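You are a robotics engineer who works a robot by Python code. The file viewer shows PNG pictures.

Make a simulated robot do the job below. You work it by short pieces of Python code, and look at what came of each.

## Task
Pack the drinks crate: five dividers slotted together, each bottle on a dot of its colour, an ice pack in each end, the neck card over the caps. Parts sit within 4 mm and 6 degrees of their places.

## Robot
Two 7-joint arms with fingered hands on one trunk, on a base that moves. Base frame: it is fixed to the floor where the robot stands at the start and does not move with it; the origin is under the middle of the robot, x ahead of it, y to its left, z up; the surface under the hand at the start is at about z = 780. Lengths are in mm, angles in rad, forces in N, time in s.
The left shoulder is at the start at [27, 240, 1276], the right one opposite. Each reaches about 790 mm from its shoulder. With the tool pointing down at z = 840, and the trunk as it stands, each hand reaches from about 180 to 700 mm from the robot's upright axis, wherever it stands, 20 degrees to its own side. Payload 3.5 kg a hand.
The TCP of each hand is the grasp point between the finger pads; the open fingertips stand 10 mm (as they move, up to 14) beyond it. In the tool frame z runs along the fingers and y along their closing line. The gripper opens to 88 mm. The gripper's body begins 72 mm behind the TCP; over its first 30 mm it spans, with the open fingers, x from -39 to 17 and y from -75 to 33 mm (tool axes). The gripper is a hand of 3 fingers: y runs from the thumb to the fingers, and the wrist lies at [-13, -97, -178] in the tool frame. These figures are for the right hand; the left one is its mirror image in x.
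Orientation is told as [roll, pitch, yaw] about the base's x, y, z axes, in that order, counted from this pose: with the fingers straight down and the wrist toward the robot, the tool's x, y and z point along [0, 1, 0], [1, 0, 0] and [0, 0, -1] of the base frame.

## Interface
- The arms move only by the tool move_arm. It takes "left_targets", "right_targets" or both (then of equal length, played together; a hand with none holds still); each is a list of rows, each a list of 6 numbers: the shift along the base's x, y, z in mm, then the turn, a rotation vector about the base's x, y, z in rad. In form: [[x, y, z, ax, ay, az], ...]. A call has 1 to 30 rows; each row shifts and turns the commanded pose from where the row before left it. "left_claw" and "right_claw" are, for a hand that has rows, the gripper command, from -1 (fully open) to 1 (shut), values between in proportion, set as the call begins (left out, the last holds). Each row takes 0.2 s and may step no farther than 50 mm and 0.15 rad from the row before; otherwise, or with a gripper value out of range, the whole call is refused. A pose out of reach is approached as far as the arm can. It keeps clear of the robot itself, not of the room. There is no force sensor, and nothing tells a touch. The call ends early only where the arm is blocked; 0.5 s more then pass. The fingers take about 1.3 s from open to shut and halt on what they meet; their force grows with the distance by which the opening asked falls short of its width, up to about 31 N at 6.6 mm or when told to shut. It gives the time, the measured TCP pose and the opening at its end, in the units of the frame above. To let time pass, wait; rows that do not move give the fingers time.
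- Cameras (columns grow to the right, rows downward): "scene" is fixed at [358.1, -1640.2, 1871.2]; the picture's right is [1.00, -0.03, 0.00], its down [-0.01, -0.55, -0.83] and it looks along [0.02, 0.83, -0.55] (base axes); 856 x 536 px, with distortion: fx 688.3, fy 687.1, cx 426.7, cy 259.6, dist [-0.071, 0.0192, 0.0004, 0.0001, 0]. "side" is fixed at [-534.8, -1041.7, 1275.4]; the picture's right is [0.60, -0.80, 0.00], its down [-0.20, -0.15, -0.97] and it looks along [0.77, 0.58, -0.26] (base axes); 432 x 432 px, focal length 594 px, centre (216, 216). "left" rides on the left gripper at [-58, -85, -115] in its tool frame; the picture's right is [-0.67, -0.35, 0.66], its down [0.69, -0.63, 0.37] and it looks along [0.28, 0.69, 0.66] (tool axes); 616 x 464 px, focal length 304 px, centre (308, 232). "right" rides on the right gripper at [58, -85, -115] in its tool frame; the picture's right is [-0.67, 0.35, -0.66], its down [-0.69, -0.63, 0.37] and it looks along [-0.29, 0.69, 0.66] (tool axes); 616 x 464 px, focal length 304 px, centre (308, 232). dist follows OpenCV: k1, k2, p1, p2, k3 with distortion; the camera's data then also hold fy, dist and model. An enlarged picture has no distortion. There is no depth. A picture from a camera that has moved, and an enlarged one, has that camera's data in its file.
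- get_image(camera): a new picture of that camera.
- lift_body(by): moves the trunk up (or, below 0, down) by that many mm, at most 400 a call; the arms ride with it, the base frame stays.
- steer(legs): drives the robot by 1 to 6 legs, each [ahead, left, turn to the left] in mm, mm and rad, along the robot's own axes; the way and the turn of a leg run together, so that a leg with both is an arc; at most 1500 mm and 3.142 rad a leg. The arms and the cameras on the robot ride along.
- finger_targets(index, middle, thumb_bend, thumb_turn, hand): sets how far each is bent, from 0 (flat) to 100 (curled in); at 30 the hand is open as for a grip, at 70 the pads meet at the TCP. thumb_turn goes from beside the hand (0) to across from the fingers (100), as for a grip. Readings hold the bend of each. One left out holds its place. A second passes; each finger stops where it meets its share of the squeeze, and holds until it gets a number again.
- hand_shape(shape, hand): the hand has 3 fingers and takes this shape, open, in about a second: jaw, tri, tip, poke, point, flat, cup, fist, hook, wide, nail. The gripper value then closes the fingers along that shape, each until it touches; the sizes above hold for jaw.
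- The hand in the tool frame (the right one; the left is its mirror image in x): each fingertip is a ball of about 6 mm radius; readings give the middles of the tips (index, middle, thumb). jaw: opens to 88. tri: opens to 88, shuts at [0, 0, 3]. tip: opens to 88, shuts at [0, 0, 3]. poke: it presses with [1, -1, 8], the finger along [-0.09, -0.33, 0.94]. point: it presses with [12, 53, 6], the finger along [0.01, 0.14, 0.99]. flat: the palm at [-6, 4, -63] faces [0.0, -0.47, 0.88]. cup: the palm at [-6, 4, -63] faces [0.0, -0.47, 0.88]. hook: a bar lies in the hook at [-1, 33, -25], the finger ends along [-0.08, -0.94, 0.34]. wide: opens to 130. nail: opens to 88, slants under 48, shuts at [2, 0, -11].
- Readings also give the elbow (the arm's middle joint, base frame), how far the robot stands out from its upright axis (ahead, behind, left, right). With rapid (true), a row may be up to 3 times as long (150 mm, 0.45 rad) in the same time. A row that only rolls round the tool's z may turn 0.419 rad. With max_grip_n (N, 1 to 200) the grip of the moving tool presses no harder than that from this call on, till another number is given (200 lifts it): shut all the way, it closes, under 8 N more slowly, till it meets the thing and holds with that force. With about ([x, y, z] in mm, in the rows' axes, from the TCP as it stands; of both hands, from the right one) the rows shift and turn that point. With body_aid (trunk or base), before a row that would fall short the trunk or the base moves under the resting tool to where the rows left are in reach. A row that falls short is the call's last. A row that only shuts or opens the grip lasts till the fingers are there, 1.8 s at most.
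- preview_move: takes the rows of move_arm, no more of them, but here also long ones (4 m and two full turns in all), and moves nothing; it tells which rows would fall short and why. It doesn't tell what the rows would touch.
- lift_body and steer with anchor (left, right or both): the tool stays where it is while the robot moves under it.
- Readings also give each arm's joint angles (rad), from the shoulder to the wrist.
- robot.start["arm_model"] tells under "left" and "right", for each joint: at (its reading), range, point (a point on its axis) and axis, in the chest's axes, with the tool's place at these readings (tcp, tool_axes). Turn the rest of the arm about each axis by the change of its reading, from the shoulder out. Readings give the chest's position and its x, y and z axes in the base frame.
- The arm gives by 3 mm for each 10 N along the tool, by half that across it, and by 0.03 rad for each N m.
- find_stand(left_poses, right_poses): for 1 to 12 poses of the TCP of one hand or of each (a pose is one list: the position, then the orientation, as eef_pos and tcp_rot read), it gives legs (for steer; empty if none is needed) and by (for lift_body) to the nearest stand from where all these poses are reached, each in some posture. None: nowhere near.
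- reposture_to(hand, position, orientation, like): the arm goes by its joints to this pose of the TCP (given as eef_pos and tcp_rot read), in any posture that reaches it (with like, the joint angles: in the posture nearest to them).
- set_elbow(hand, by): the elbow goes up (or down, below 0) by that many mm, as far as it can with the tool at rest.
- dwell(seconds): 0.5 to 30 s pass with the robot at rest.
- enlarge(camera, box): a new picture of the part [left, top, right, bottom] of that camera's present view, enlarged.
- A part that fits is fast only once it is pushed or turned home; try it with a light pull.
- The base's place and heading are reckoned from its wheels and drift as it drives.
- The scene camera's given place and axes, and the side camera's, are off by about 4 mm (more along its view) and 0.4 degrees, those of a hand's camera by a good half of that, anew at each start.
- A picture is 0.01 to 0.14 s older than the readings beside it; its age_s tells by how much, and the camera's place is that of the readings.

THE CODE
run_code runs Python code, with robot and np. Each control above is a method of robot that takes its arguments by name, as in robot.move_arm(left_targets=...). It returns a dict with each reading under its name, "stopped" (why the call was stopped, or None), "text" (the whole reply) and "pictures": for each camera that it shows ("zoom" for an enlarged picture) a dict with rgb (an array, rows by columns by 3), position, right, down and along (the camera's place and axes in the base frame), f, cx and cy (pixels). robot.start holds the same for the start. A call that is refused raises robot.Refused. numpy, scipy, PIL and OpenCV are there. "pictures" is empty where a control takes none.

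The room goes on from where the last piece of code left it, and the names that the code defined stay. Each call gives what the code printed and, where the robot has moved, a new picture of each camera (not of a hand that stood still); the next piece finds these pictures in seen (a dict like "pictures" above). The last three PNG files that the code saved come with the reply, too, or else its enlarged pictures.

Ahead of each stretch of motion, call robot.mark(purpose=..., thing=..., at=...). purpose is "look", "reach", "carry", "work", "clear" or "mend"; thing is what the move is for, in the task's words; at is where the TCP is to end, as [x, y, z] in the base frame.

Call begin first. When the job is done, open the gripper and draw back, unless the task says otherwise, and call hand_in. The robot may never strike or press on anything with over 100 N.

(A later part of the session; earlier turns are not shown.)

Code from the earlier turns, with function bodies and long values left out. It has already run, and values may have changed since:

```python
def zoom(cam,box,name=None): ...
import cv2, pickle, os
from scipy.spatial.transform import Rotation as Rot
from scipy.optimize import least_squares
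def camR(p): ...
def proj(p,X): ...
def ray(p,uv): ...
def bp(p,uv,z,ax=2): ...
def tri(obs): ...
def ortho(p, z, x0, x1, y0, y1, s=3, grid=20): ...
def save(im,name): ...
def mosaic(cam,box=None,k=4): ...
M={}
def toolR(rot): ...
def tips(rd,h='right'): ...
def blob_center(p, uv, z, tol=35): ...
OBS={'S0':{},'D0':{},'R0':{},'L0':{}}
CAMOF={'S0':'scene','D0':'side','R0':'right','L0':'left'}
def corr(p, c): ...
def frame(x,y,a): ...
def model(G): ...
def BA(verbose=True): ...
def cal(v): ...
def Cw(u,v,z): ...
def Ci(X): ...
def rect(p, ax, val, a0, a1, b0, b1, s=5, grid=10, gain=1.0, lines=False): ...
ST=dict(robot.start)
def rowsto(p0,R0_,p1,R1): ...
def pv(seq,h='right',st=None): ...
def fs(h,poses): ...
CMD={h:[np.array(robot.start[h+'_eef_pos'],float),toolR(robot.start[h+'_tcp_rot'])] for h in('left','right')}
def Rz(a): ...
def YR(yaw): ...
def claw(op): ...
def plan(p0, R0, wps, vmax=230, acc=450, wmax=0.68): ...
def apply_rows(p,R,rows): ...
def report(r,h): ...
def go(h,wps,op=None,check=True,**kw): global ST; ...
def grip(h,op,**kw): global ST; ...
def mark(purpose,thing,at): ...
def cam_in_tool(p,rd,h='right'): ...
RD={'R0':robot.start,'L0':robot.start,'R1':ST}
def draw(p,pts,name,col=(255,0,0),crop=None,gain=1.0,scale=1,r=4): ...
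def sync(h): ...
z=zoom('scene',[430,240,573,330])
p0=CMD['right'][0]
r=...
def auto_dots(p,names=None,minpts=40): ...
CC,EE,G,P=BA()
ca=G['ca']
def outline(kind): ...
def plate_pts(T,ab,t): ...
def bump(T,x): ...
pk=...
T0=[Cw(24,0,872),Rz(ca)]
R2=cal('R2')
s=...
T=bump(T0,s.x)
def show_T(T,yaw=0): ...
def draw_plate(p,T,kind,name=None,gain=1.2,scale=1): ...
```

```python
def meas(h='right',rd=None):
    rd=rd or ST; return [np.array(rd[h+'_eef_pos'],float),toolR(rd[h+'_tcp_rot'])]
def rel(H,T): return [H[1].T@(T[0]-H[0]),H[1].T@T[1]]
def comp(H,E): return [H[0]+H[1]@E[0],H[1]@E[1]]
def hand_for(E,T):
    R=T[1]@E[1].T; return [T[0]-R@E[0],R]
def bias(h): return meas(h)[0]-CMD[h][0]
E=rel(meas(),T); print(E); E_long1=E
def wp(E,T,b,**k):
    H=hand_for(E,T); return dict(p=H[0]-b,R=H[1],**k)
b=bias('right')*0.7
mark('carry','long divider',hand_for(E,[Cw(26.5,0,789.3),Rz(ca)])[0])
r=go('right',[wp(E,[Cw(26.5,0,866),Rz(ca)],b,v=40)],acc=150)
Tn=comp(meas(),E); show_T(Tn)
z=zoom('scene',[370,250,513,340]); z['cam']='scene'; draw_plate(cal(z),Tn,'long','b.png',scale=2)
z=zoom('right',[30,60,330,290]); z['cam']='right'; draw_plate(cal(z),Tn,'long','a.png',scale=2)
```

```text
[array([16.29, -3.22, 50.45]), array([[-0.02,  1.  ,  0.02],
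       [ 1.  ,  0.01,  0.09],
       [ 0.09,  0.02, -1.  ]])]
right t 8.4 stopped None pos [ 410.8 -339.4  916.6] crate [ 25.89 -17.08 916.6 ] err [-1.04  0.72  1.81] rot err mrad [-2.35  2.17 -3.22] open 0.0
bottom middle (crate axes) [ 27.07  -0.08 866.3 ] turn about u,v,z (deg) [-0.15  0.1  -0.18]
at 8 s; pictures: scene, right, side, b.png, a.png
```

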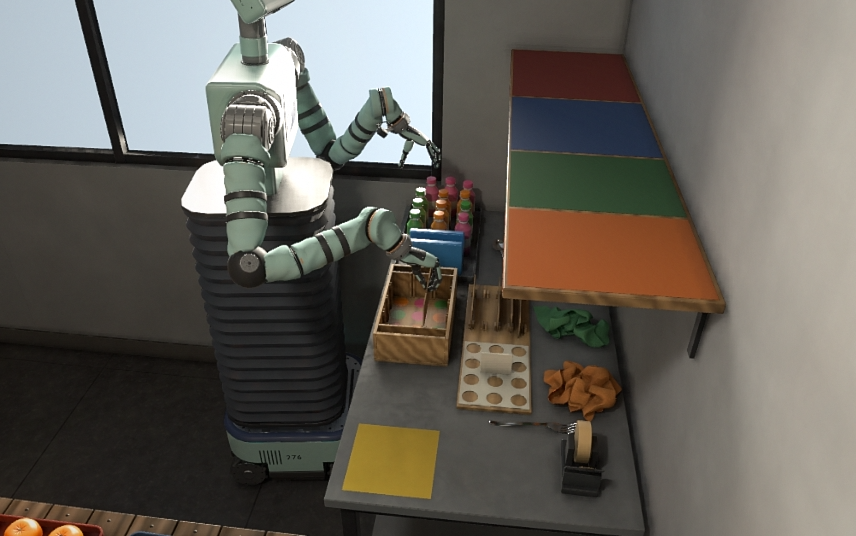

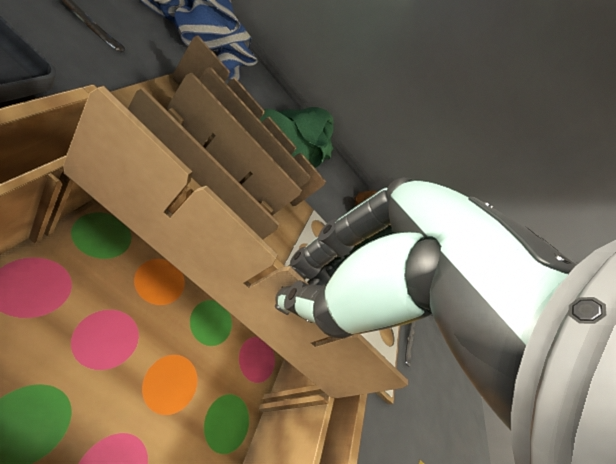

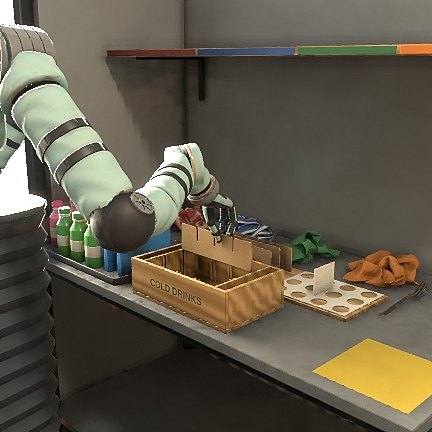

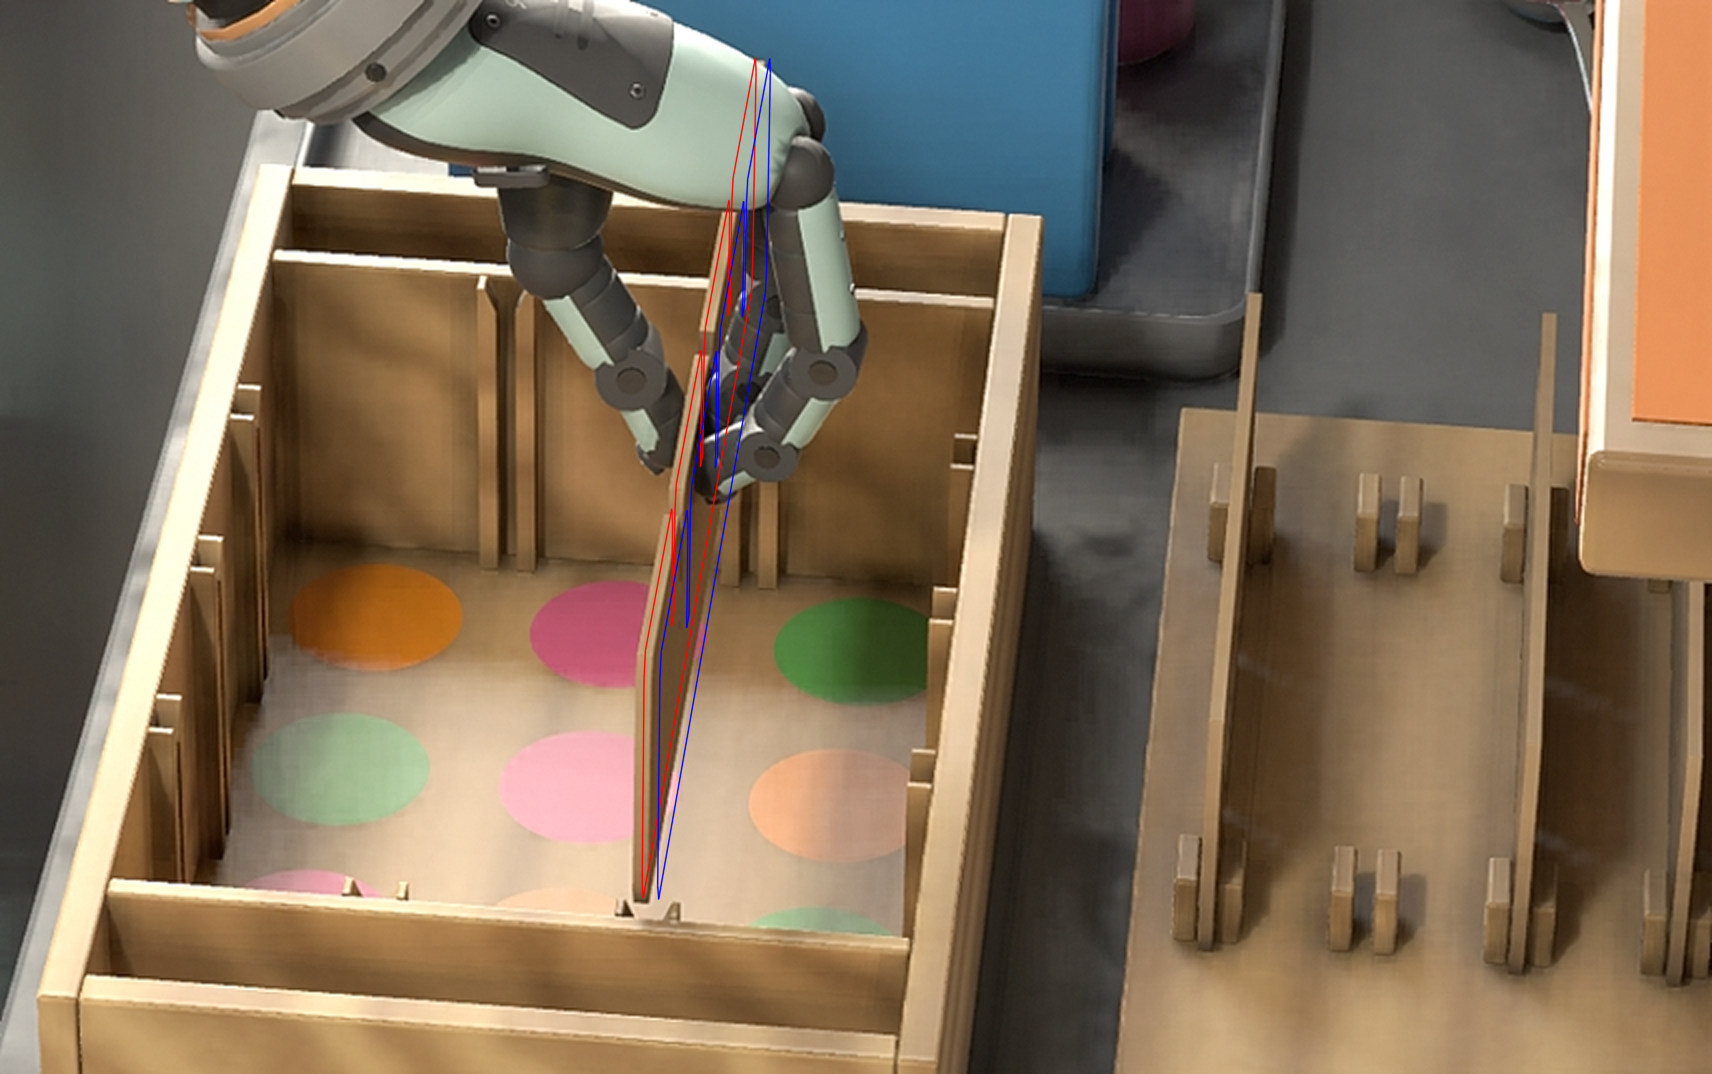

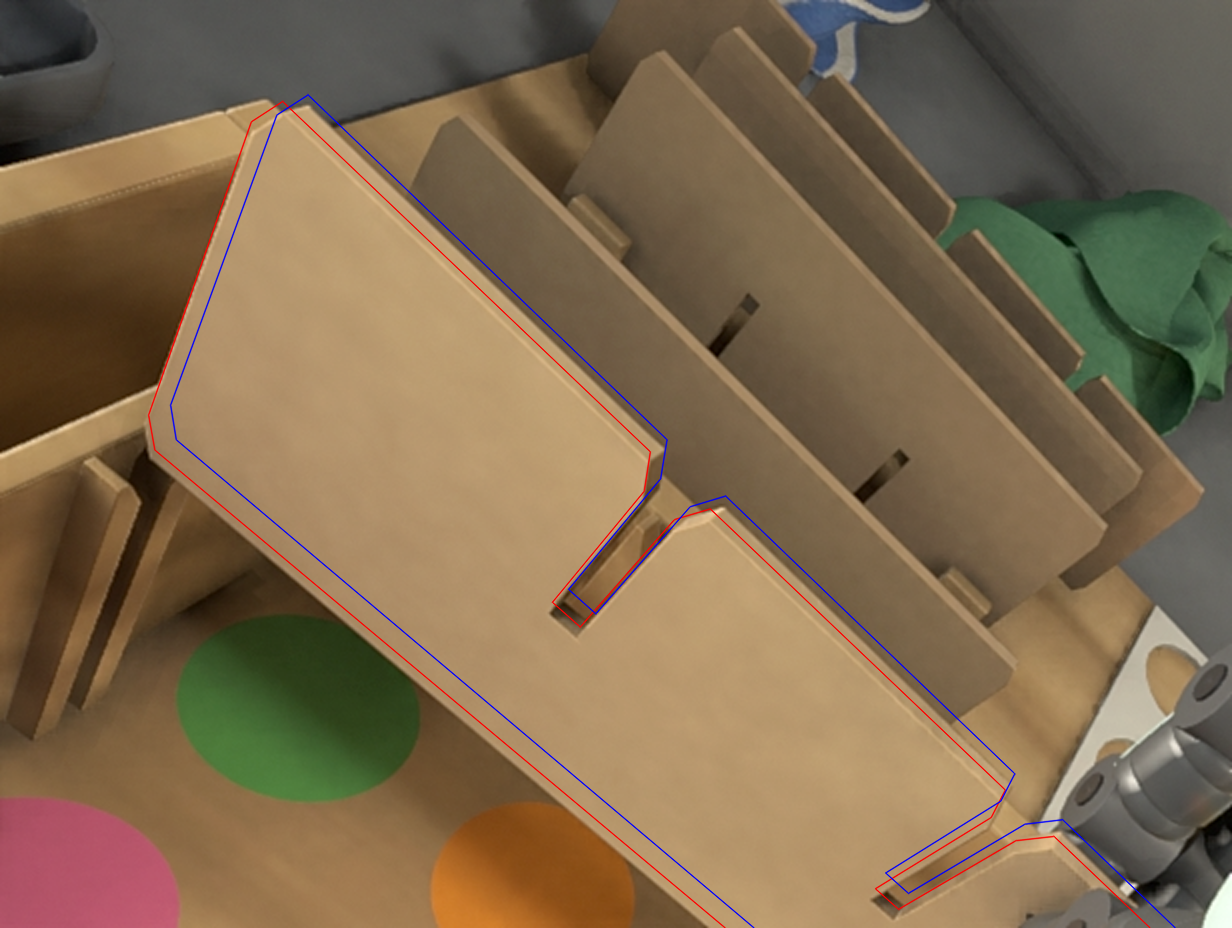

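```python
def locate(p,verbose=True):
    q=cal(p); ob=auto_dots(q); ns=list(ob)
    f=lambda x:np.r_[((proj(corr(q,x),np.array([P[n] for n in ns]))-np.array([ob[n] for n in ns]))/(0.3*q['f']/1215)).ravel(),x/np.array([.8,.8,.8,.002,.002,.002])]
    s=least_squares(f,np.zeros(6),x_scale=[1,1,1,.003,.003,.003],loss='soft_l1'); q2=corr(q,s.x)
    if verbose: print('dots',len(ns),'shift',q2['position']-q['position'],'mrad',1000*s.x[3:],'rms',np.sqrt((s.fun[:-6]**2).mean()).round(2))
    return q2
def campose(p): return [np.array(p['position']),camR(p).T]
Ecam=rel(campose(cal('R2')),T)
m=mosaic('right',[0,60,460,464],2); q=locate(m); Tn=comp(campose(q),Ecam); show_T(Tn); show_T(comp(campose(cal(m)),Ecam))
draw_plate(cal(zoom('scene',[370,250,513,340])|{'cam':'scene'}),Tn,'long','b.png',scale=1.5); draw_plate(q,Tn,'long','a.png',scale=1.5)
```

```text
dots 8 shift [ 0.01 -0.64  0.35] mrad [ 0.12  1.15 -0.53] rms 1.04
bottom middle (crate axes) [ 26.39  -1.57 865.83] turn about u,v,z (deg) [-0.19  0.09 -0.39]
bottom middle (crate axes) [ 26.18  -0.76 865.36] turn about u,v,z (deg) [-0.13  0.13 -0.39]
at 8 s; pictures: b.png, a.png
```

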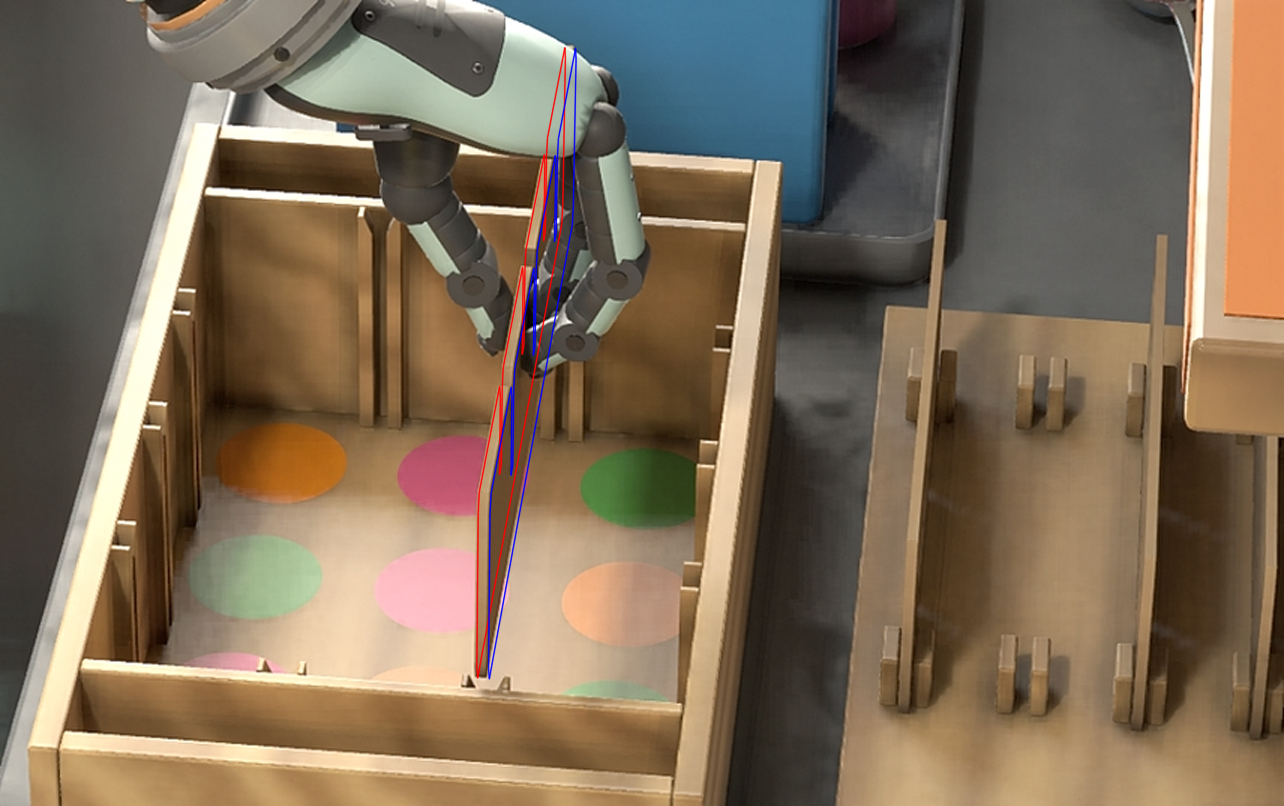

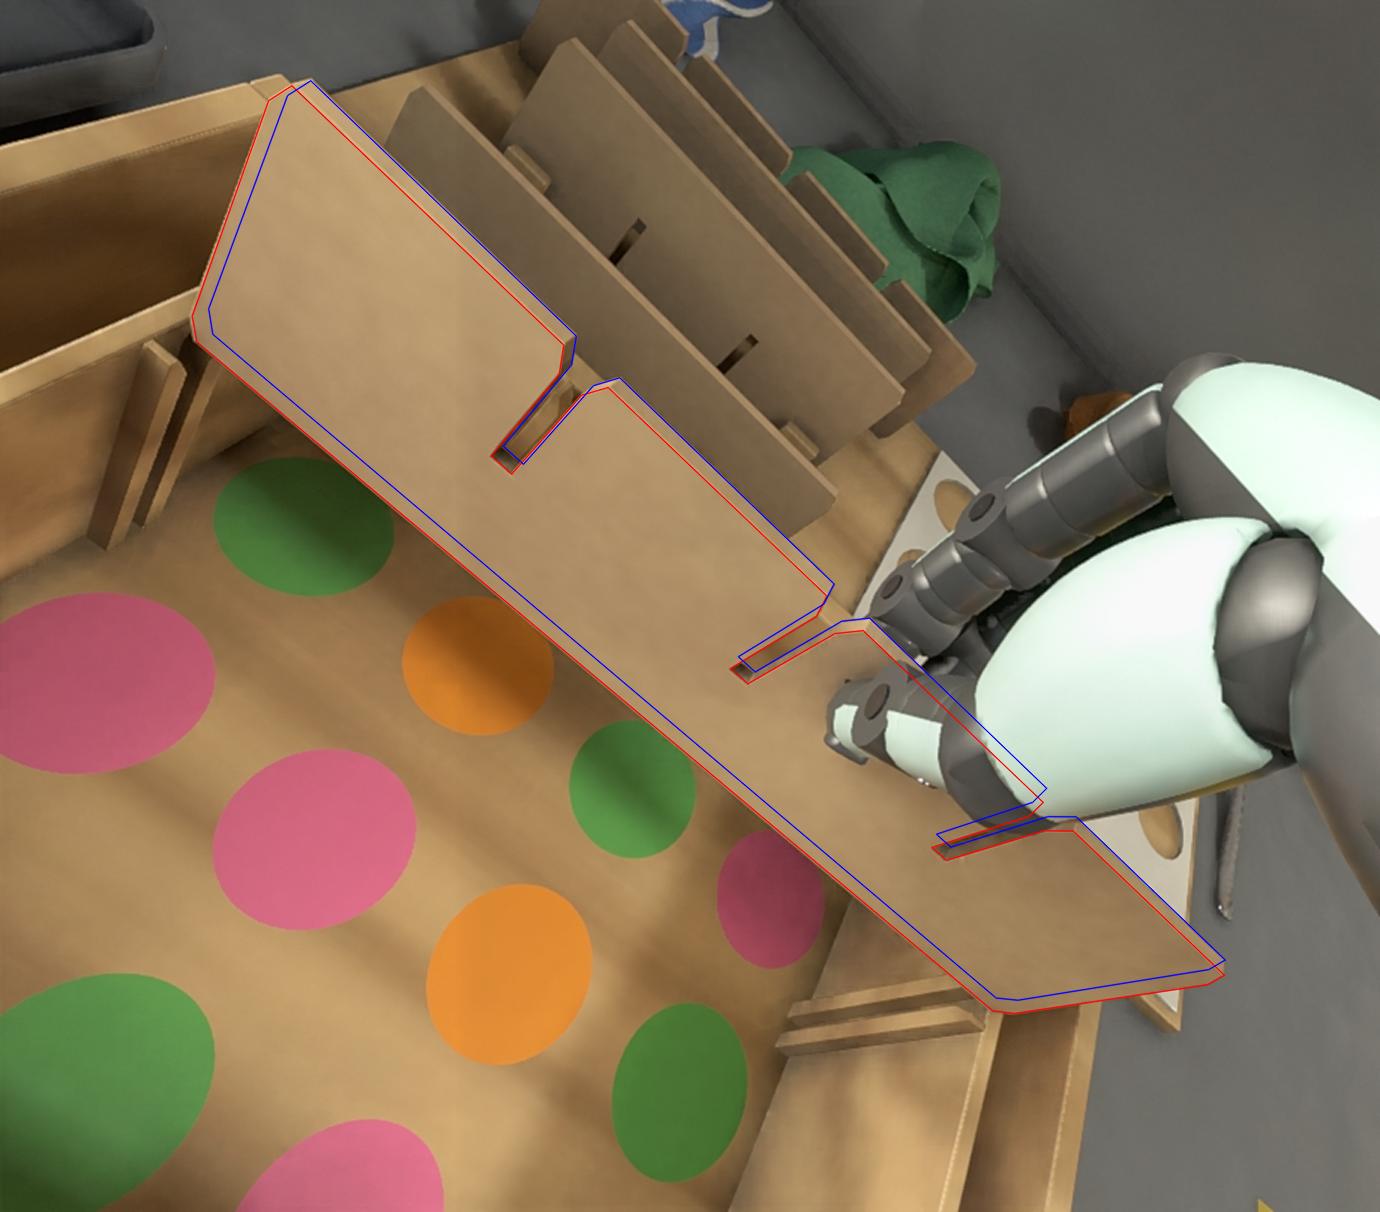

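```python
def cw(h,Tn,Tt,**k):
    H=hand_for(rel(CMD[h],Tn),Tt); return dict(p=H[0],R=H[1],**k)
tg=lambda z:[Cw(26.6,-0.1,z),Rz(ca)]
r=go('right',[cw('right',Tn,tg(865),v=15,r=1),cw('right',Tn,tg(853),v=25,r=1),cw('right',Tn,tg(797),v=70,r=1),cw('right',Tn,tg(789.3),v=25)],acc=200)
print(r['right_fingertips'])
m=mosaic('right',[0,60,460,464],2); q=cal(m); Tn=comp(campose(q),Ecam); show_T(Tn)
draw_plate(cal(zoom('scene',[370,260,513,350])|{'cam':'scene'}),tg(789.2),'long','b.png',scale=1.5); draw_plate(q,Tn,'long','a.png',scale=1.5)
```

```text
right t 10.8 stopped None pos [ 412.6 -339.7  840.4] crate [ 27.72 -17.13 840.4 ] err [ 0.33 -0.84  2.2 ] rot err mrad [-3.48  3.87 -4.85] open 0.0
[[3.4, 5.5, 2.8], [-6.7, 5.4, 2.7], [-0.4, -3.7, 2.2]]
bottom middle (crate axes) [ 27.44  -1.24 787.52] turn about u,v,z (deg) [-0.09  0.2   0.13]
at 11 s; pictures: scene, right, side, b.png, a.png
```

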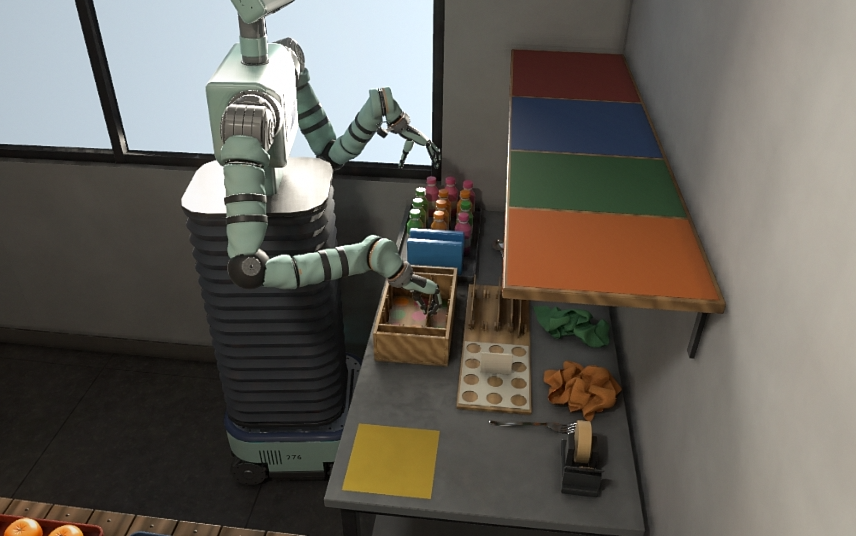

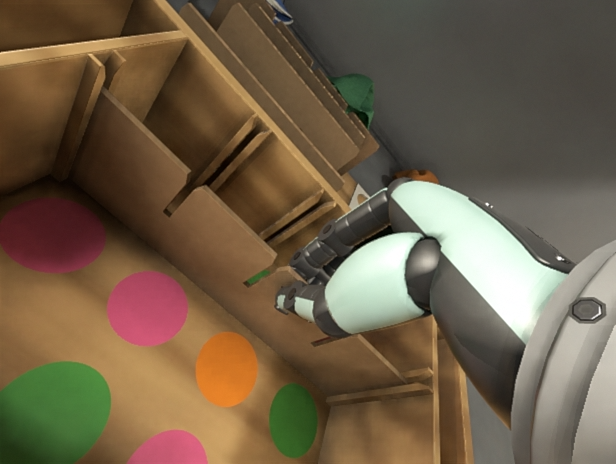

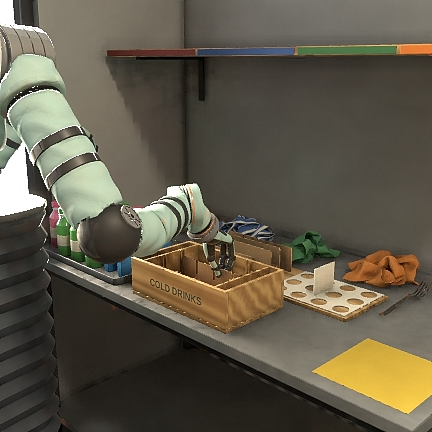

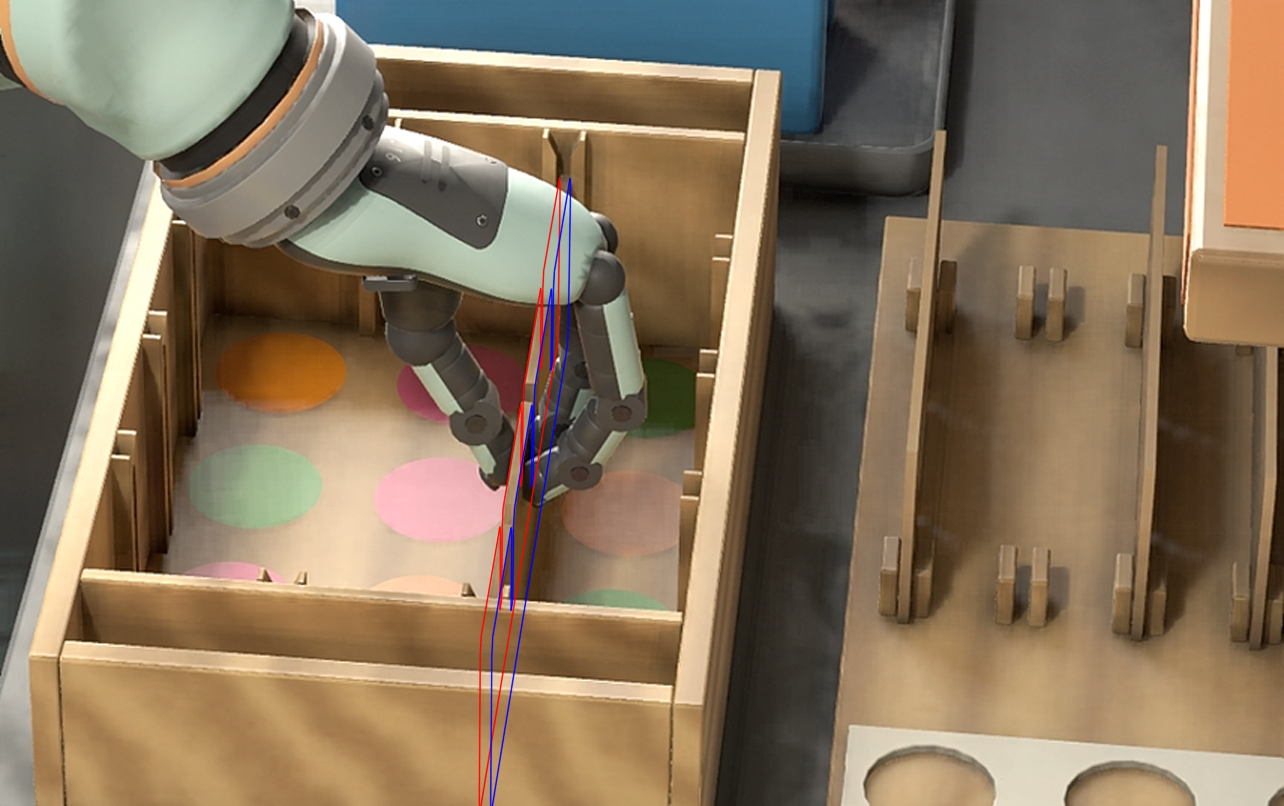

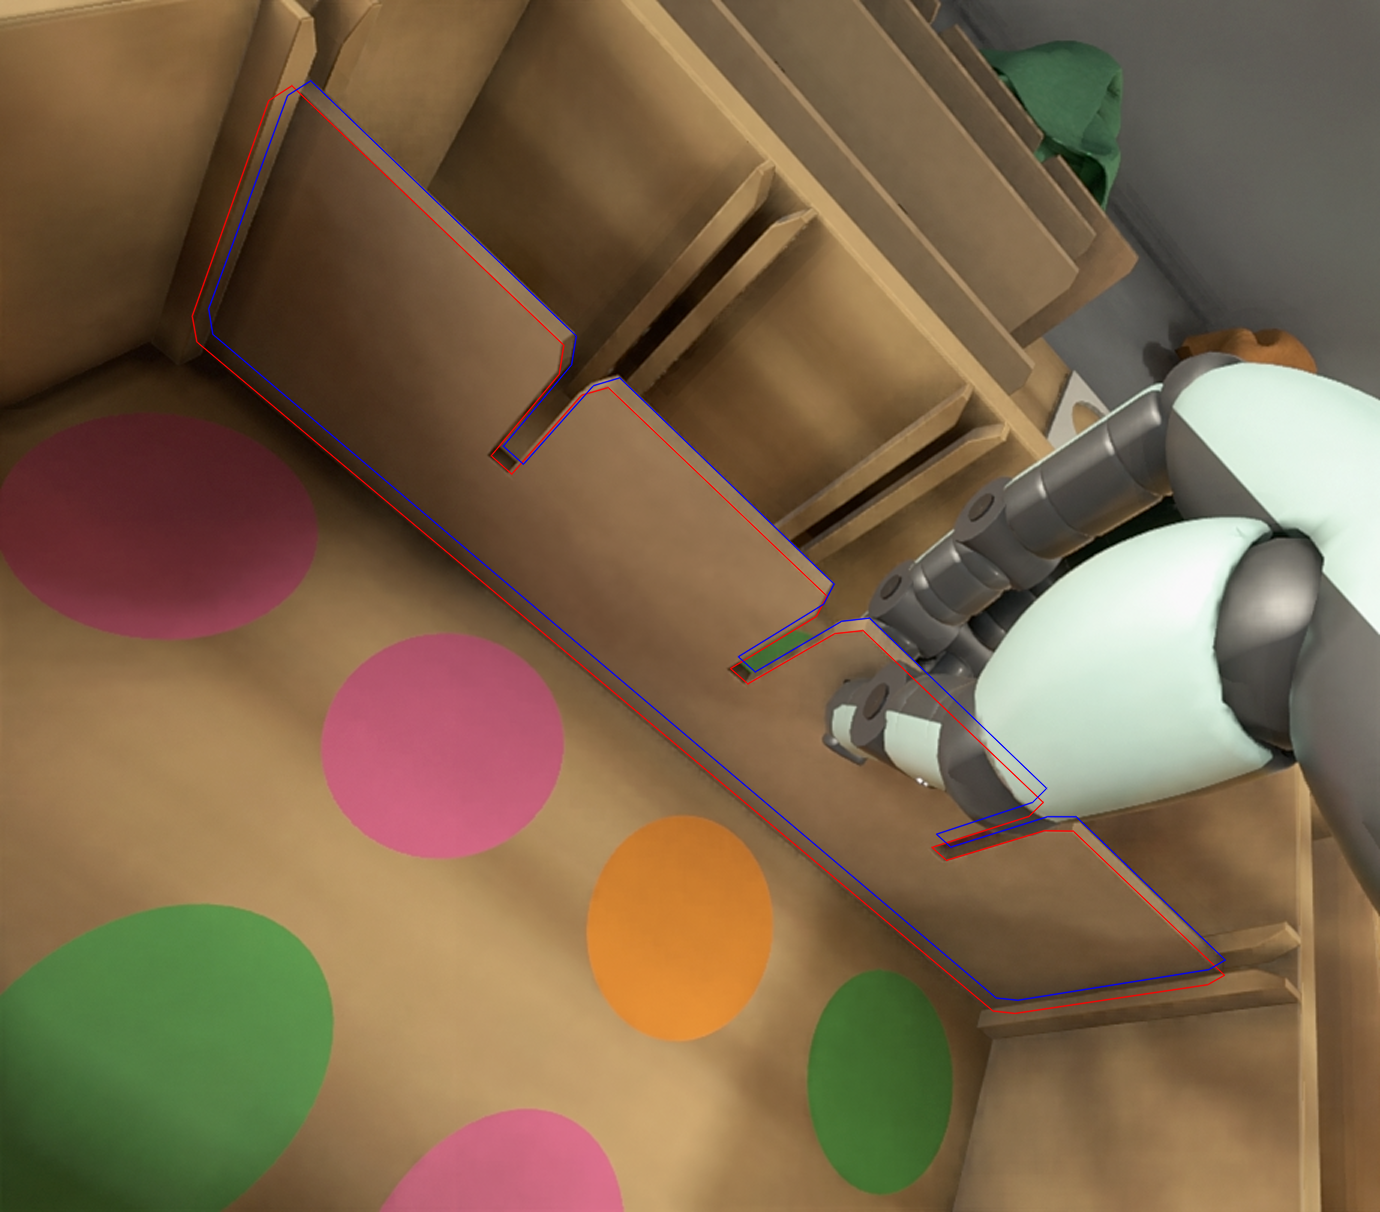

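```python
M['R3']=mosaic('right',[0,200,330,464],4); CAMOF['R3']='right'; OBS['R3']=auto_dots(cal('R3')); print(OBS['R3'].keys())
CC,EE,G,P=BA(); ca=G['ca']; print(EE)
mark('clear','long divider',CMD['right'][0]+[0,0,45])
grip('right',11)
B0=np.array([-1.5,0.7,1.8])
gp=Cw(250.8,53,841.5)
mark('reach','second long divider',gp)
p0=CMD['right'][0]
r=go('right',[dict(p=p0+[0,0,62],r=30),dict(p=Cw(250.8,53,900)-B0,R=YR(ca-0.0195),r=30),dict(p=Cw(250.8,53,866)-B0,v=50)])
print(r['right_joint angles'],r['right_elbow'],r['chest position'],r['right_fingertips'])
M['R4']=mosaic('right',[0,60,460,464],3); CAMOF['R4']='right'; RD['R4']=ST
draw(cal('R4'),list(tips(ST))+[P[n] for n in P if n[0] in 'vh'],'a.png',gain=1.3)
```

```text
dict_keys(['d01', 'd10', 'd11', 'd21', 'd31'])
S0 rms 1.07 {'Rt': (1, -5)}
D0 rms 0.76 {}
R0 rms 1.42 {'Rm': (-7, -1)}
L0 rms 0.73 {}
R1 rms 0.98 {}
S1 rms 2.27 {'Rm1': (0, -4)}
D1 rms 0.72 {}
R2 rms 0.21 {}
R3 rms 0.2 {}
scene [ 2.64  0.12 -7.74] [-0.65  0.4  -0.29] sd [2.73 2.4  3.  ] [0.08 0.09 0.09]
side [ 2.72  0.97 -3.57] [ 0.09 -0.06 -0.03] sd [2.38 2.09 2.35] [0.09 0.1  0.07]
right [-0.25 -2.18 -1.45] [ 0.12  0.22 -0.3 ] sd [0.49 0.49 0.7 ] [0.09 0.08 0.08]
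left [-0.18  4.1   2.09] [-0.19 -0.12  0.26] sd [1.02 1.01 1.23] [0.17 0.18 0.12]
{'cx': (np.float64(387.401), np.float64(0.518)), 'cy': (np.float64(-319.203), np.float64(0.473)), 'ca': (np.float64(-0.136), np.float64(0.002)), 'p': (np.float64(53.166), np.float64(0.098)), 'zf': (np.float64(788.367), np.float64(0.636)), 'zt': (np.float64(863.063), np.float64(0.619)), 'zb': (np.float64(781.359), np.float64(0.751)), 'hw': (np.float64(85.852), np.float64(0.257)), 'hl': (np.float64(141.208), np.float64(0.312)), 'kx': (np.float64(559.377), np.float64(0.64)), 'ky': (np.float64(-506.88), np.float64(0.608)), 'ka': (np.float64(-0.139), np.float64(0.002)), 'kz': (np.float64(791.265), np.float64(0.649)), 'kw': (np.float64(75.829), np.float64(0.349)), 'kl': (np.float64(102.819), np.float64(0.389)), 'zcap': (np.float64(908.137), np.float64(0.76)), 'zv': (np.float64(847.601), np.float64(0.794))}
{'R0': array([ 0.01,  0.29,  0.08, -0.  ,  0.  , -0.  ]), 'L0': array([-0.  ,  0.06,  0.02, -0.  , -0.  ,  0.  ]), 'R1': array([ 0.14,  0.4 ,  0.35, -0.  ,  0.  , -0.  ]), 'R2': array([-0.32, -0.24,  0.12,  0.  , -0.  ,  0.  ]), 'R3': array([ 0.13, -0.55, -0.95, -0.  ,  0.  ,  0.  ])}
right t 11.9 stopped None pos [ 412.6 -339.8  840.6] crate [ 27.76 -16.99 840.6 ] err [ 0.33 -0.94  2.4 ] rot err mrad [-3.37  4.86 -1.85] open 10.5
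  tips [[4.8, 10.8, 2.4], [-8.8, 10.8, 3.3], [1.1, -11.3, 2.1]]
right t 14.4 stopped None pos [ 642.6 -299.2  865.4] crate [250.12  54.45 865.4 ] err [-1.97  2.23  1.2 ] rot err mrad [-0.99  0.15  1.64] open 11.3
[0.801, 0.443, -0.408, 0.803, 0.682, -0.99, 0.696] [262.5, -323.5, 1099.6] [-18.1, -1.4, 1274.4] [[4.8, 10.8, 2.4], [-8.8, 10.8, 3.3], [1.1, -11.3, 2.1]]
at 14 s; pictures: scene, right, side, a.png
```

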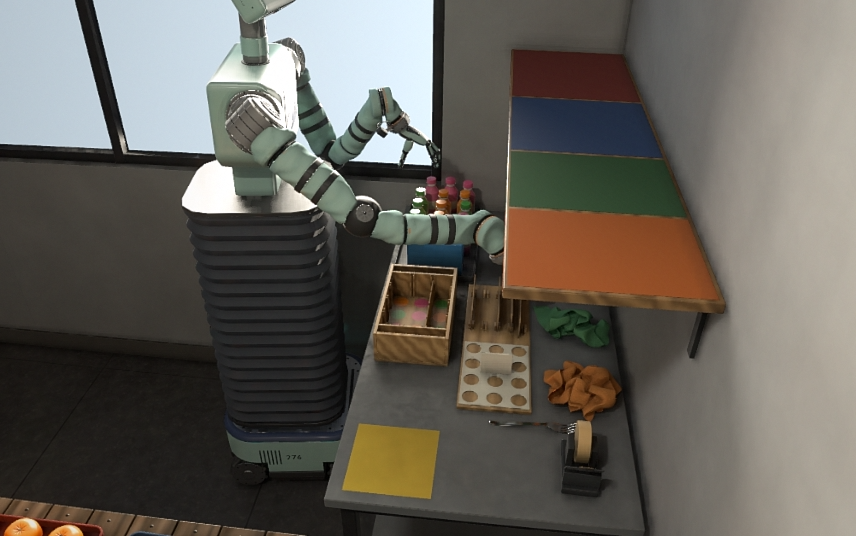

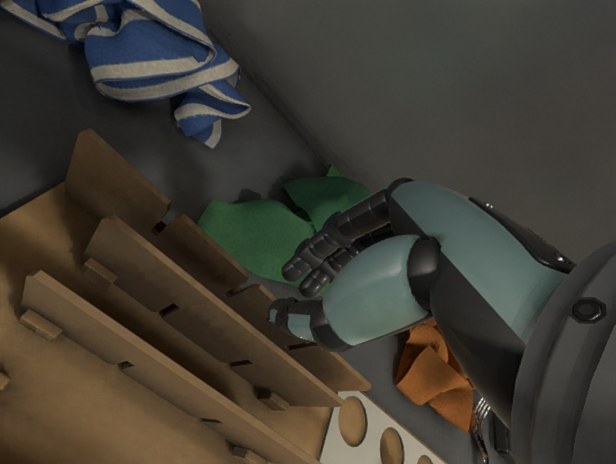

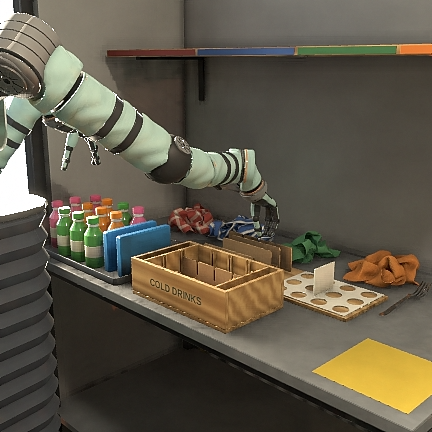

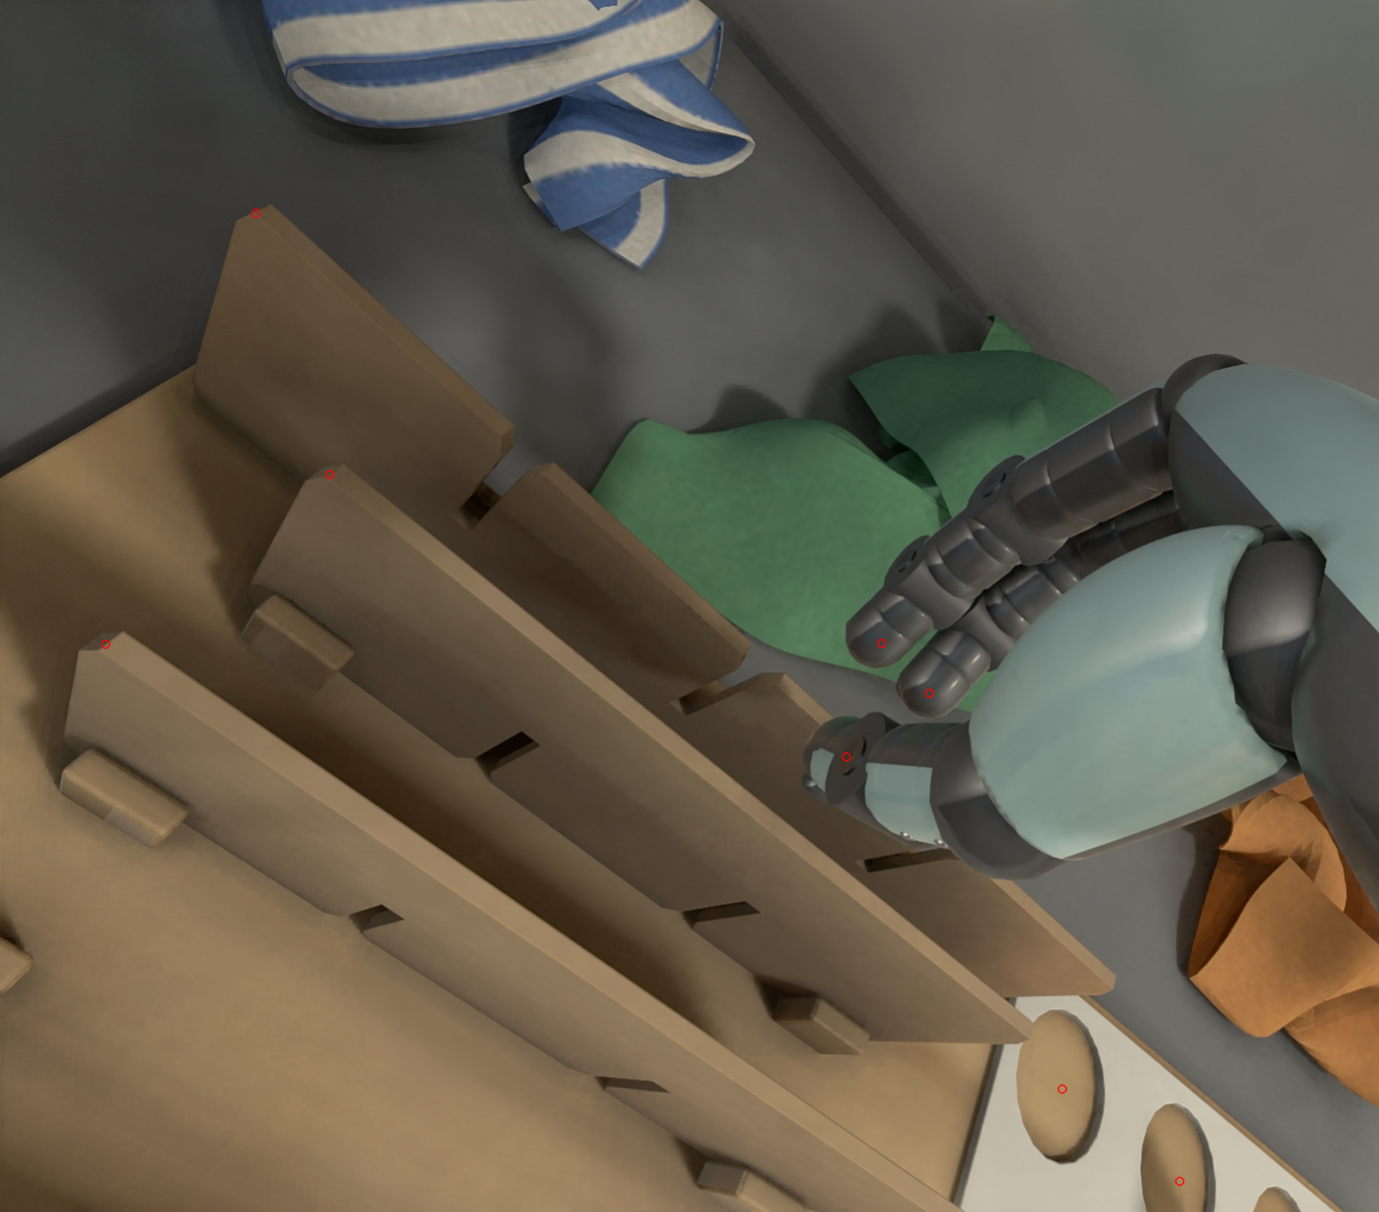

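```python
CT={'right':[],'left':[]}
for v in ['R0','R1','R2','R4']:
    e=rel(meas('right',RD[v]),campose(M[v])); CT['right'].append(e); print(v,e[0],Rot.from_matrix(e[1]@CT['right'][0][1].T).as_rotvec()*1000)
def ct_mean(h): return [np.mean([e[0] for e in CT[h]],0),Rot.from_matrix([e[1] for e in CT[h]]).mean().as_matrix()]
def hand_from_cam(p,h='right'):
    # p: calibrated picture. The hand's pose in the same frame as that picture
    e=ct_mean(h); c=CC[h]; e2=[e[0]+e[1]@c[:3],e[1]@Rot.from_rotvec(c[3:]).as_matrix()]
    return hand_for(e2,campose(p))
def fit_plate(p,pk,T0,prior=None):
    ab=[a[:2] for a,b in pk]; tt=np.array([a[2] if len(a)>2 else -1.5 for a,b in pk]); uv=np.array([b for a,b in pk],float)
    def f(x):
        T=bump(T0,x); X=plate_pts(T,ab,0)+tt[:,None]*T[1][:,0]
        r=(proj(p,X)-uv).ravel()/1.5
        return np.r_[r,x/np.array(prior)] if prior is not None else r
    s=least_squares(f,np.zeros(6),x_scale=[1,1,1,.01,.01,.01],loss='soft_l1'); print('res px',(1.5*s.fun[:2*len(pk)]).round(0)); return bump(T0,s.x)
q=cal('R4'); H=hand_from_cam(q); print('hand',Ci(H[0]))
T5=fit_plate(q,[((102,60,1.5),(272,205)),((102,60),(253,212)),((104,55),(236,221)),((57.1,60,1.5),(514,427)),((48.9,60,1.5),(553,463)),((4.1,60,1.5),(749,645)),((-4.1,60,1.5),(784,673)),((-102,60,1.5),(1115,974)),((55.1,30),(452,516)),((50.9,30),(472,529)),((2.1,30),(670,704)),((-2.1,30),(687,715)),((-50.9,30),(856,863)),((104,5),(194,385))],[Cw(250,70,788),Rz(ca)],prior=[5,5,2,.005,.02,.05])
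show_T(T5); print('grip point',Ci(plate_pts(T5,[(-17,50)],0)))
draw_plate(q,T5,'long','a.png',gain=1.4)
```

```text
R0 [  58.5   -87.04 -116.04] [0. 0. 0.]
R1 [  59.49  -86.16 -115.97] [ 0.33  1.98 -1.75]
R2 [  58.03  -86.03 -116.36] [-1.23  0.74 -1.94]
R4 [  59.12  -85.8  -115.56] [-3.06  2.48  0.42]
hand [250.75  54.81 865.09]
res px [-0.  0.  1.  1.  0.  1. -0. -0.  1. -0.  2. -2.  0.  0.  1.  2. -0. -1. -1.  2.  0. -2. -1.  1. -1. -2. -1. -5.]
bottom middle (crate axes) [251.58  70.57 788.48] turn about u,v,z (deg) [-0.1  -0.38 -1.53]
grip point [[250.79  53.66 838.51]]
at 14 s; pictures: a.png
```

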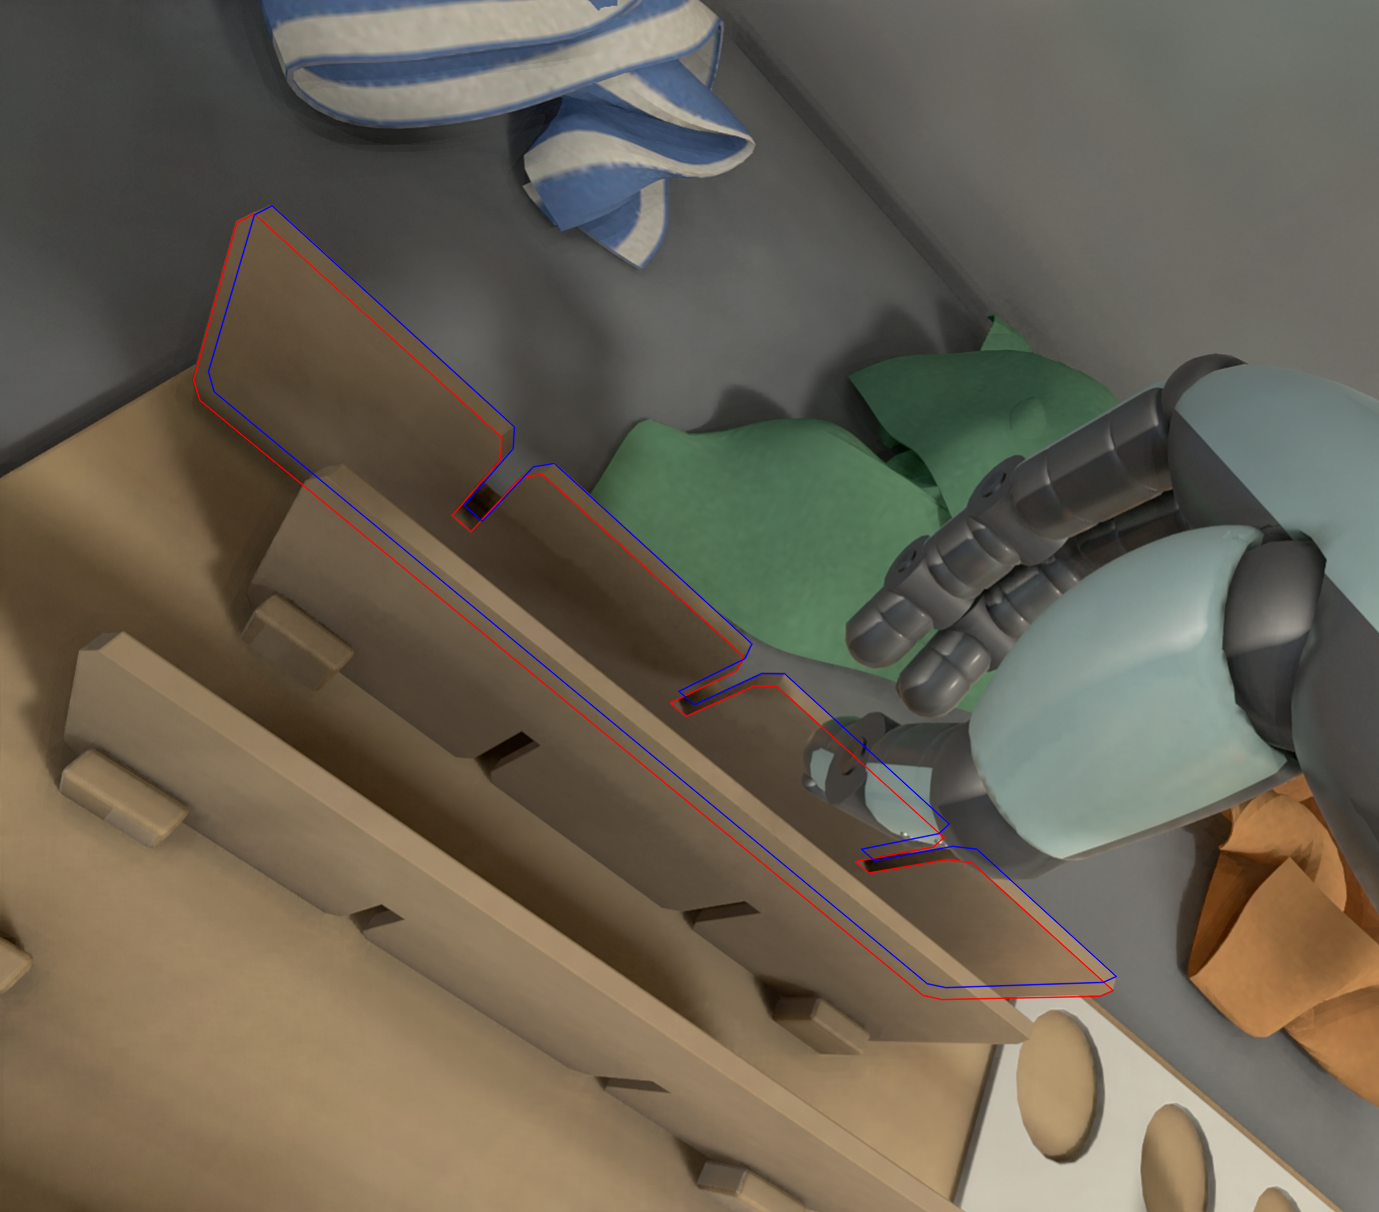

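```python
def dC(du,dv,dz): return Rz(ca)@np.array([du,dv,dz],float)
p0=CMD['right'][0]
r=go('right',[dict(p=p0+dC(0.2,-1,-24),v=45)],acc=200)
m=mosaic('right',[150,160,458,392],2); H=hand_from_cam(cal(m)); print(Ci(H[0]))
draw_plate(cal(m),T5,'long','a.png',gain=1.5,scale=1.5)
```

```text
right t 15.6 stopped None pos [ 644.4 -301.7  841.1] crate [252.25  52.22 841.1 ] err [-0.24  0.75  0.9 ] rot err mrad [-1.98  0.31  1.64] open 11.3
[252.04  51.32 839.98]
at 16 s; pictures: scene, right, side, a.png
```

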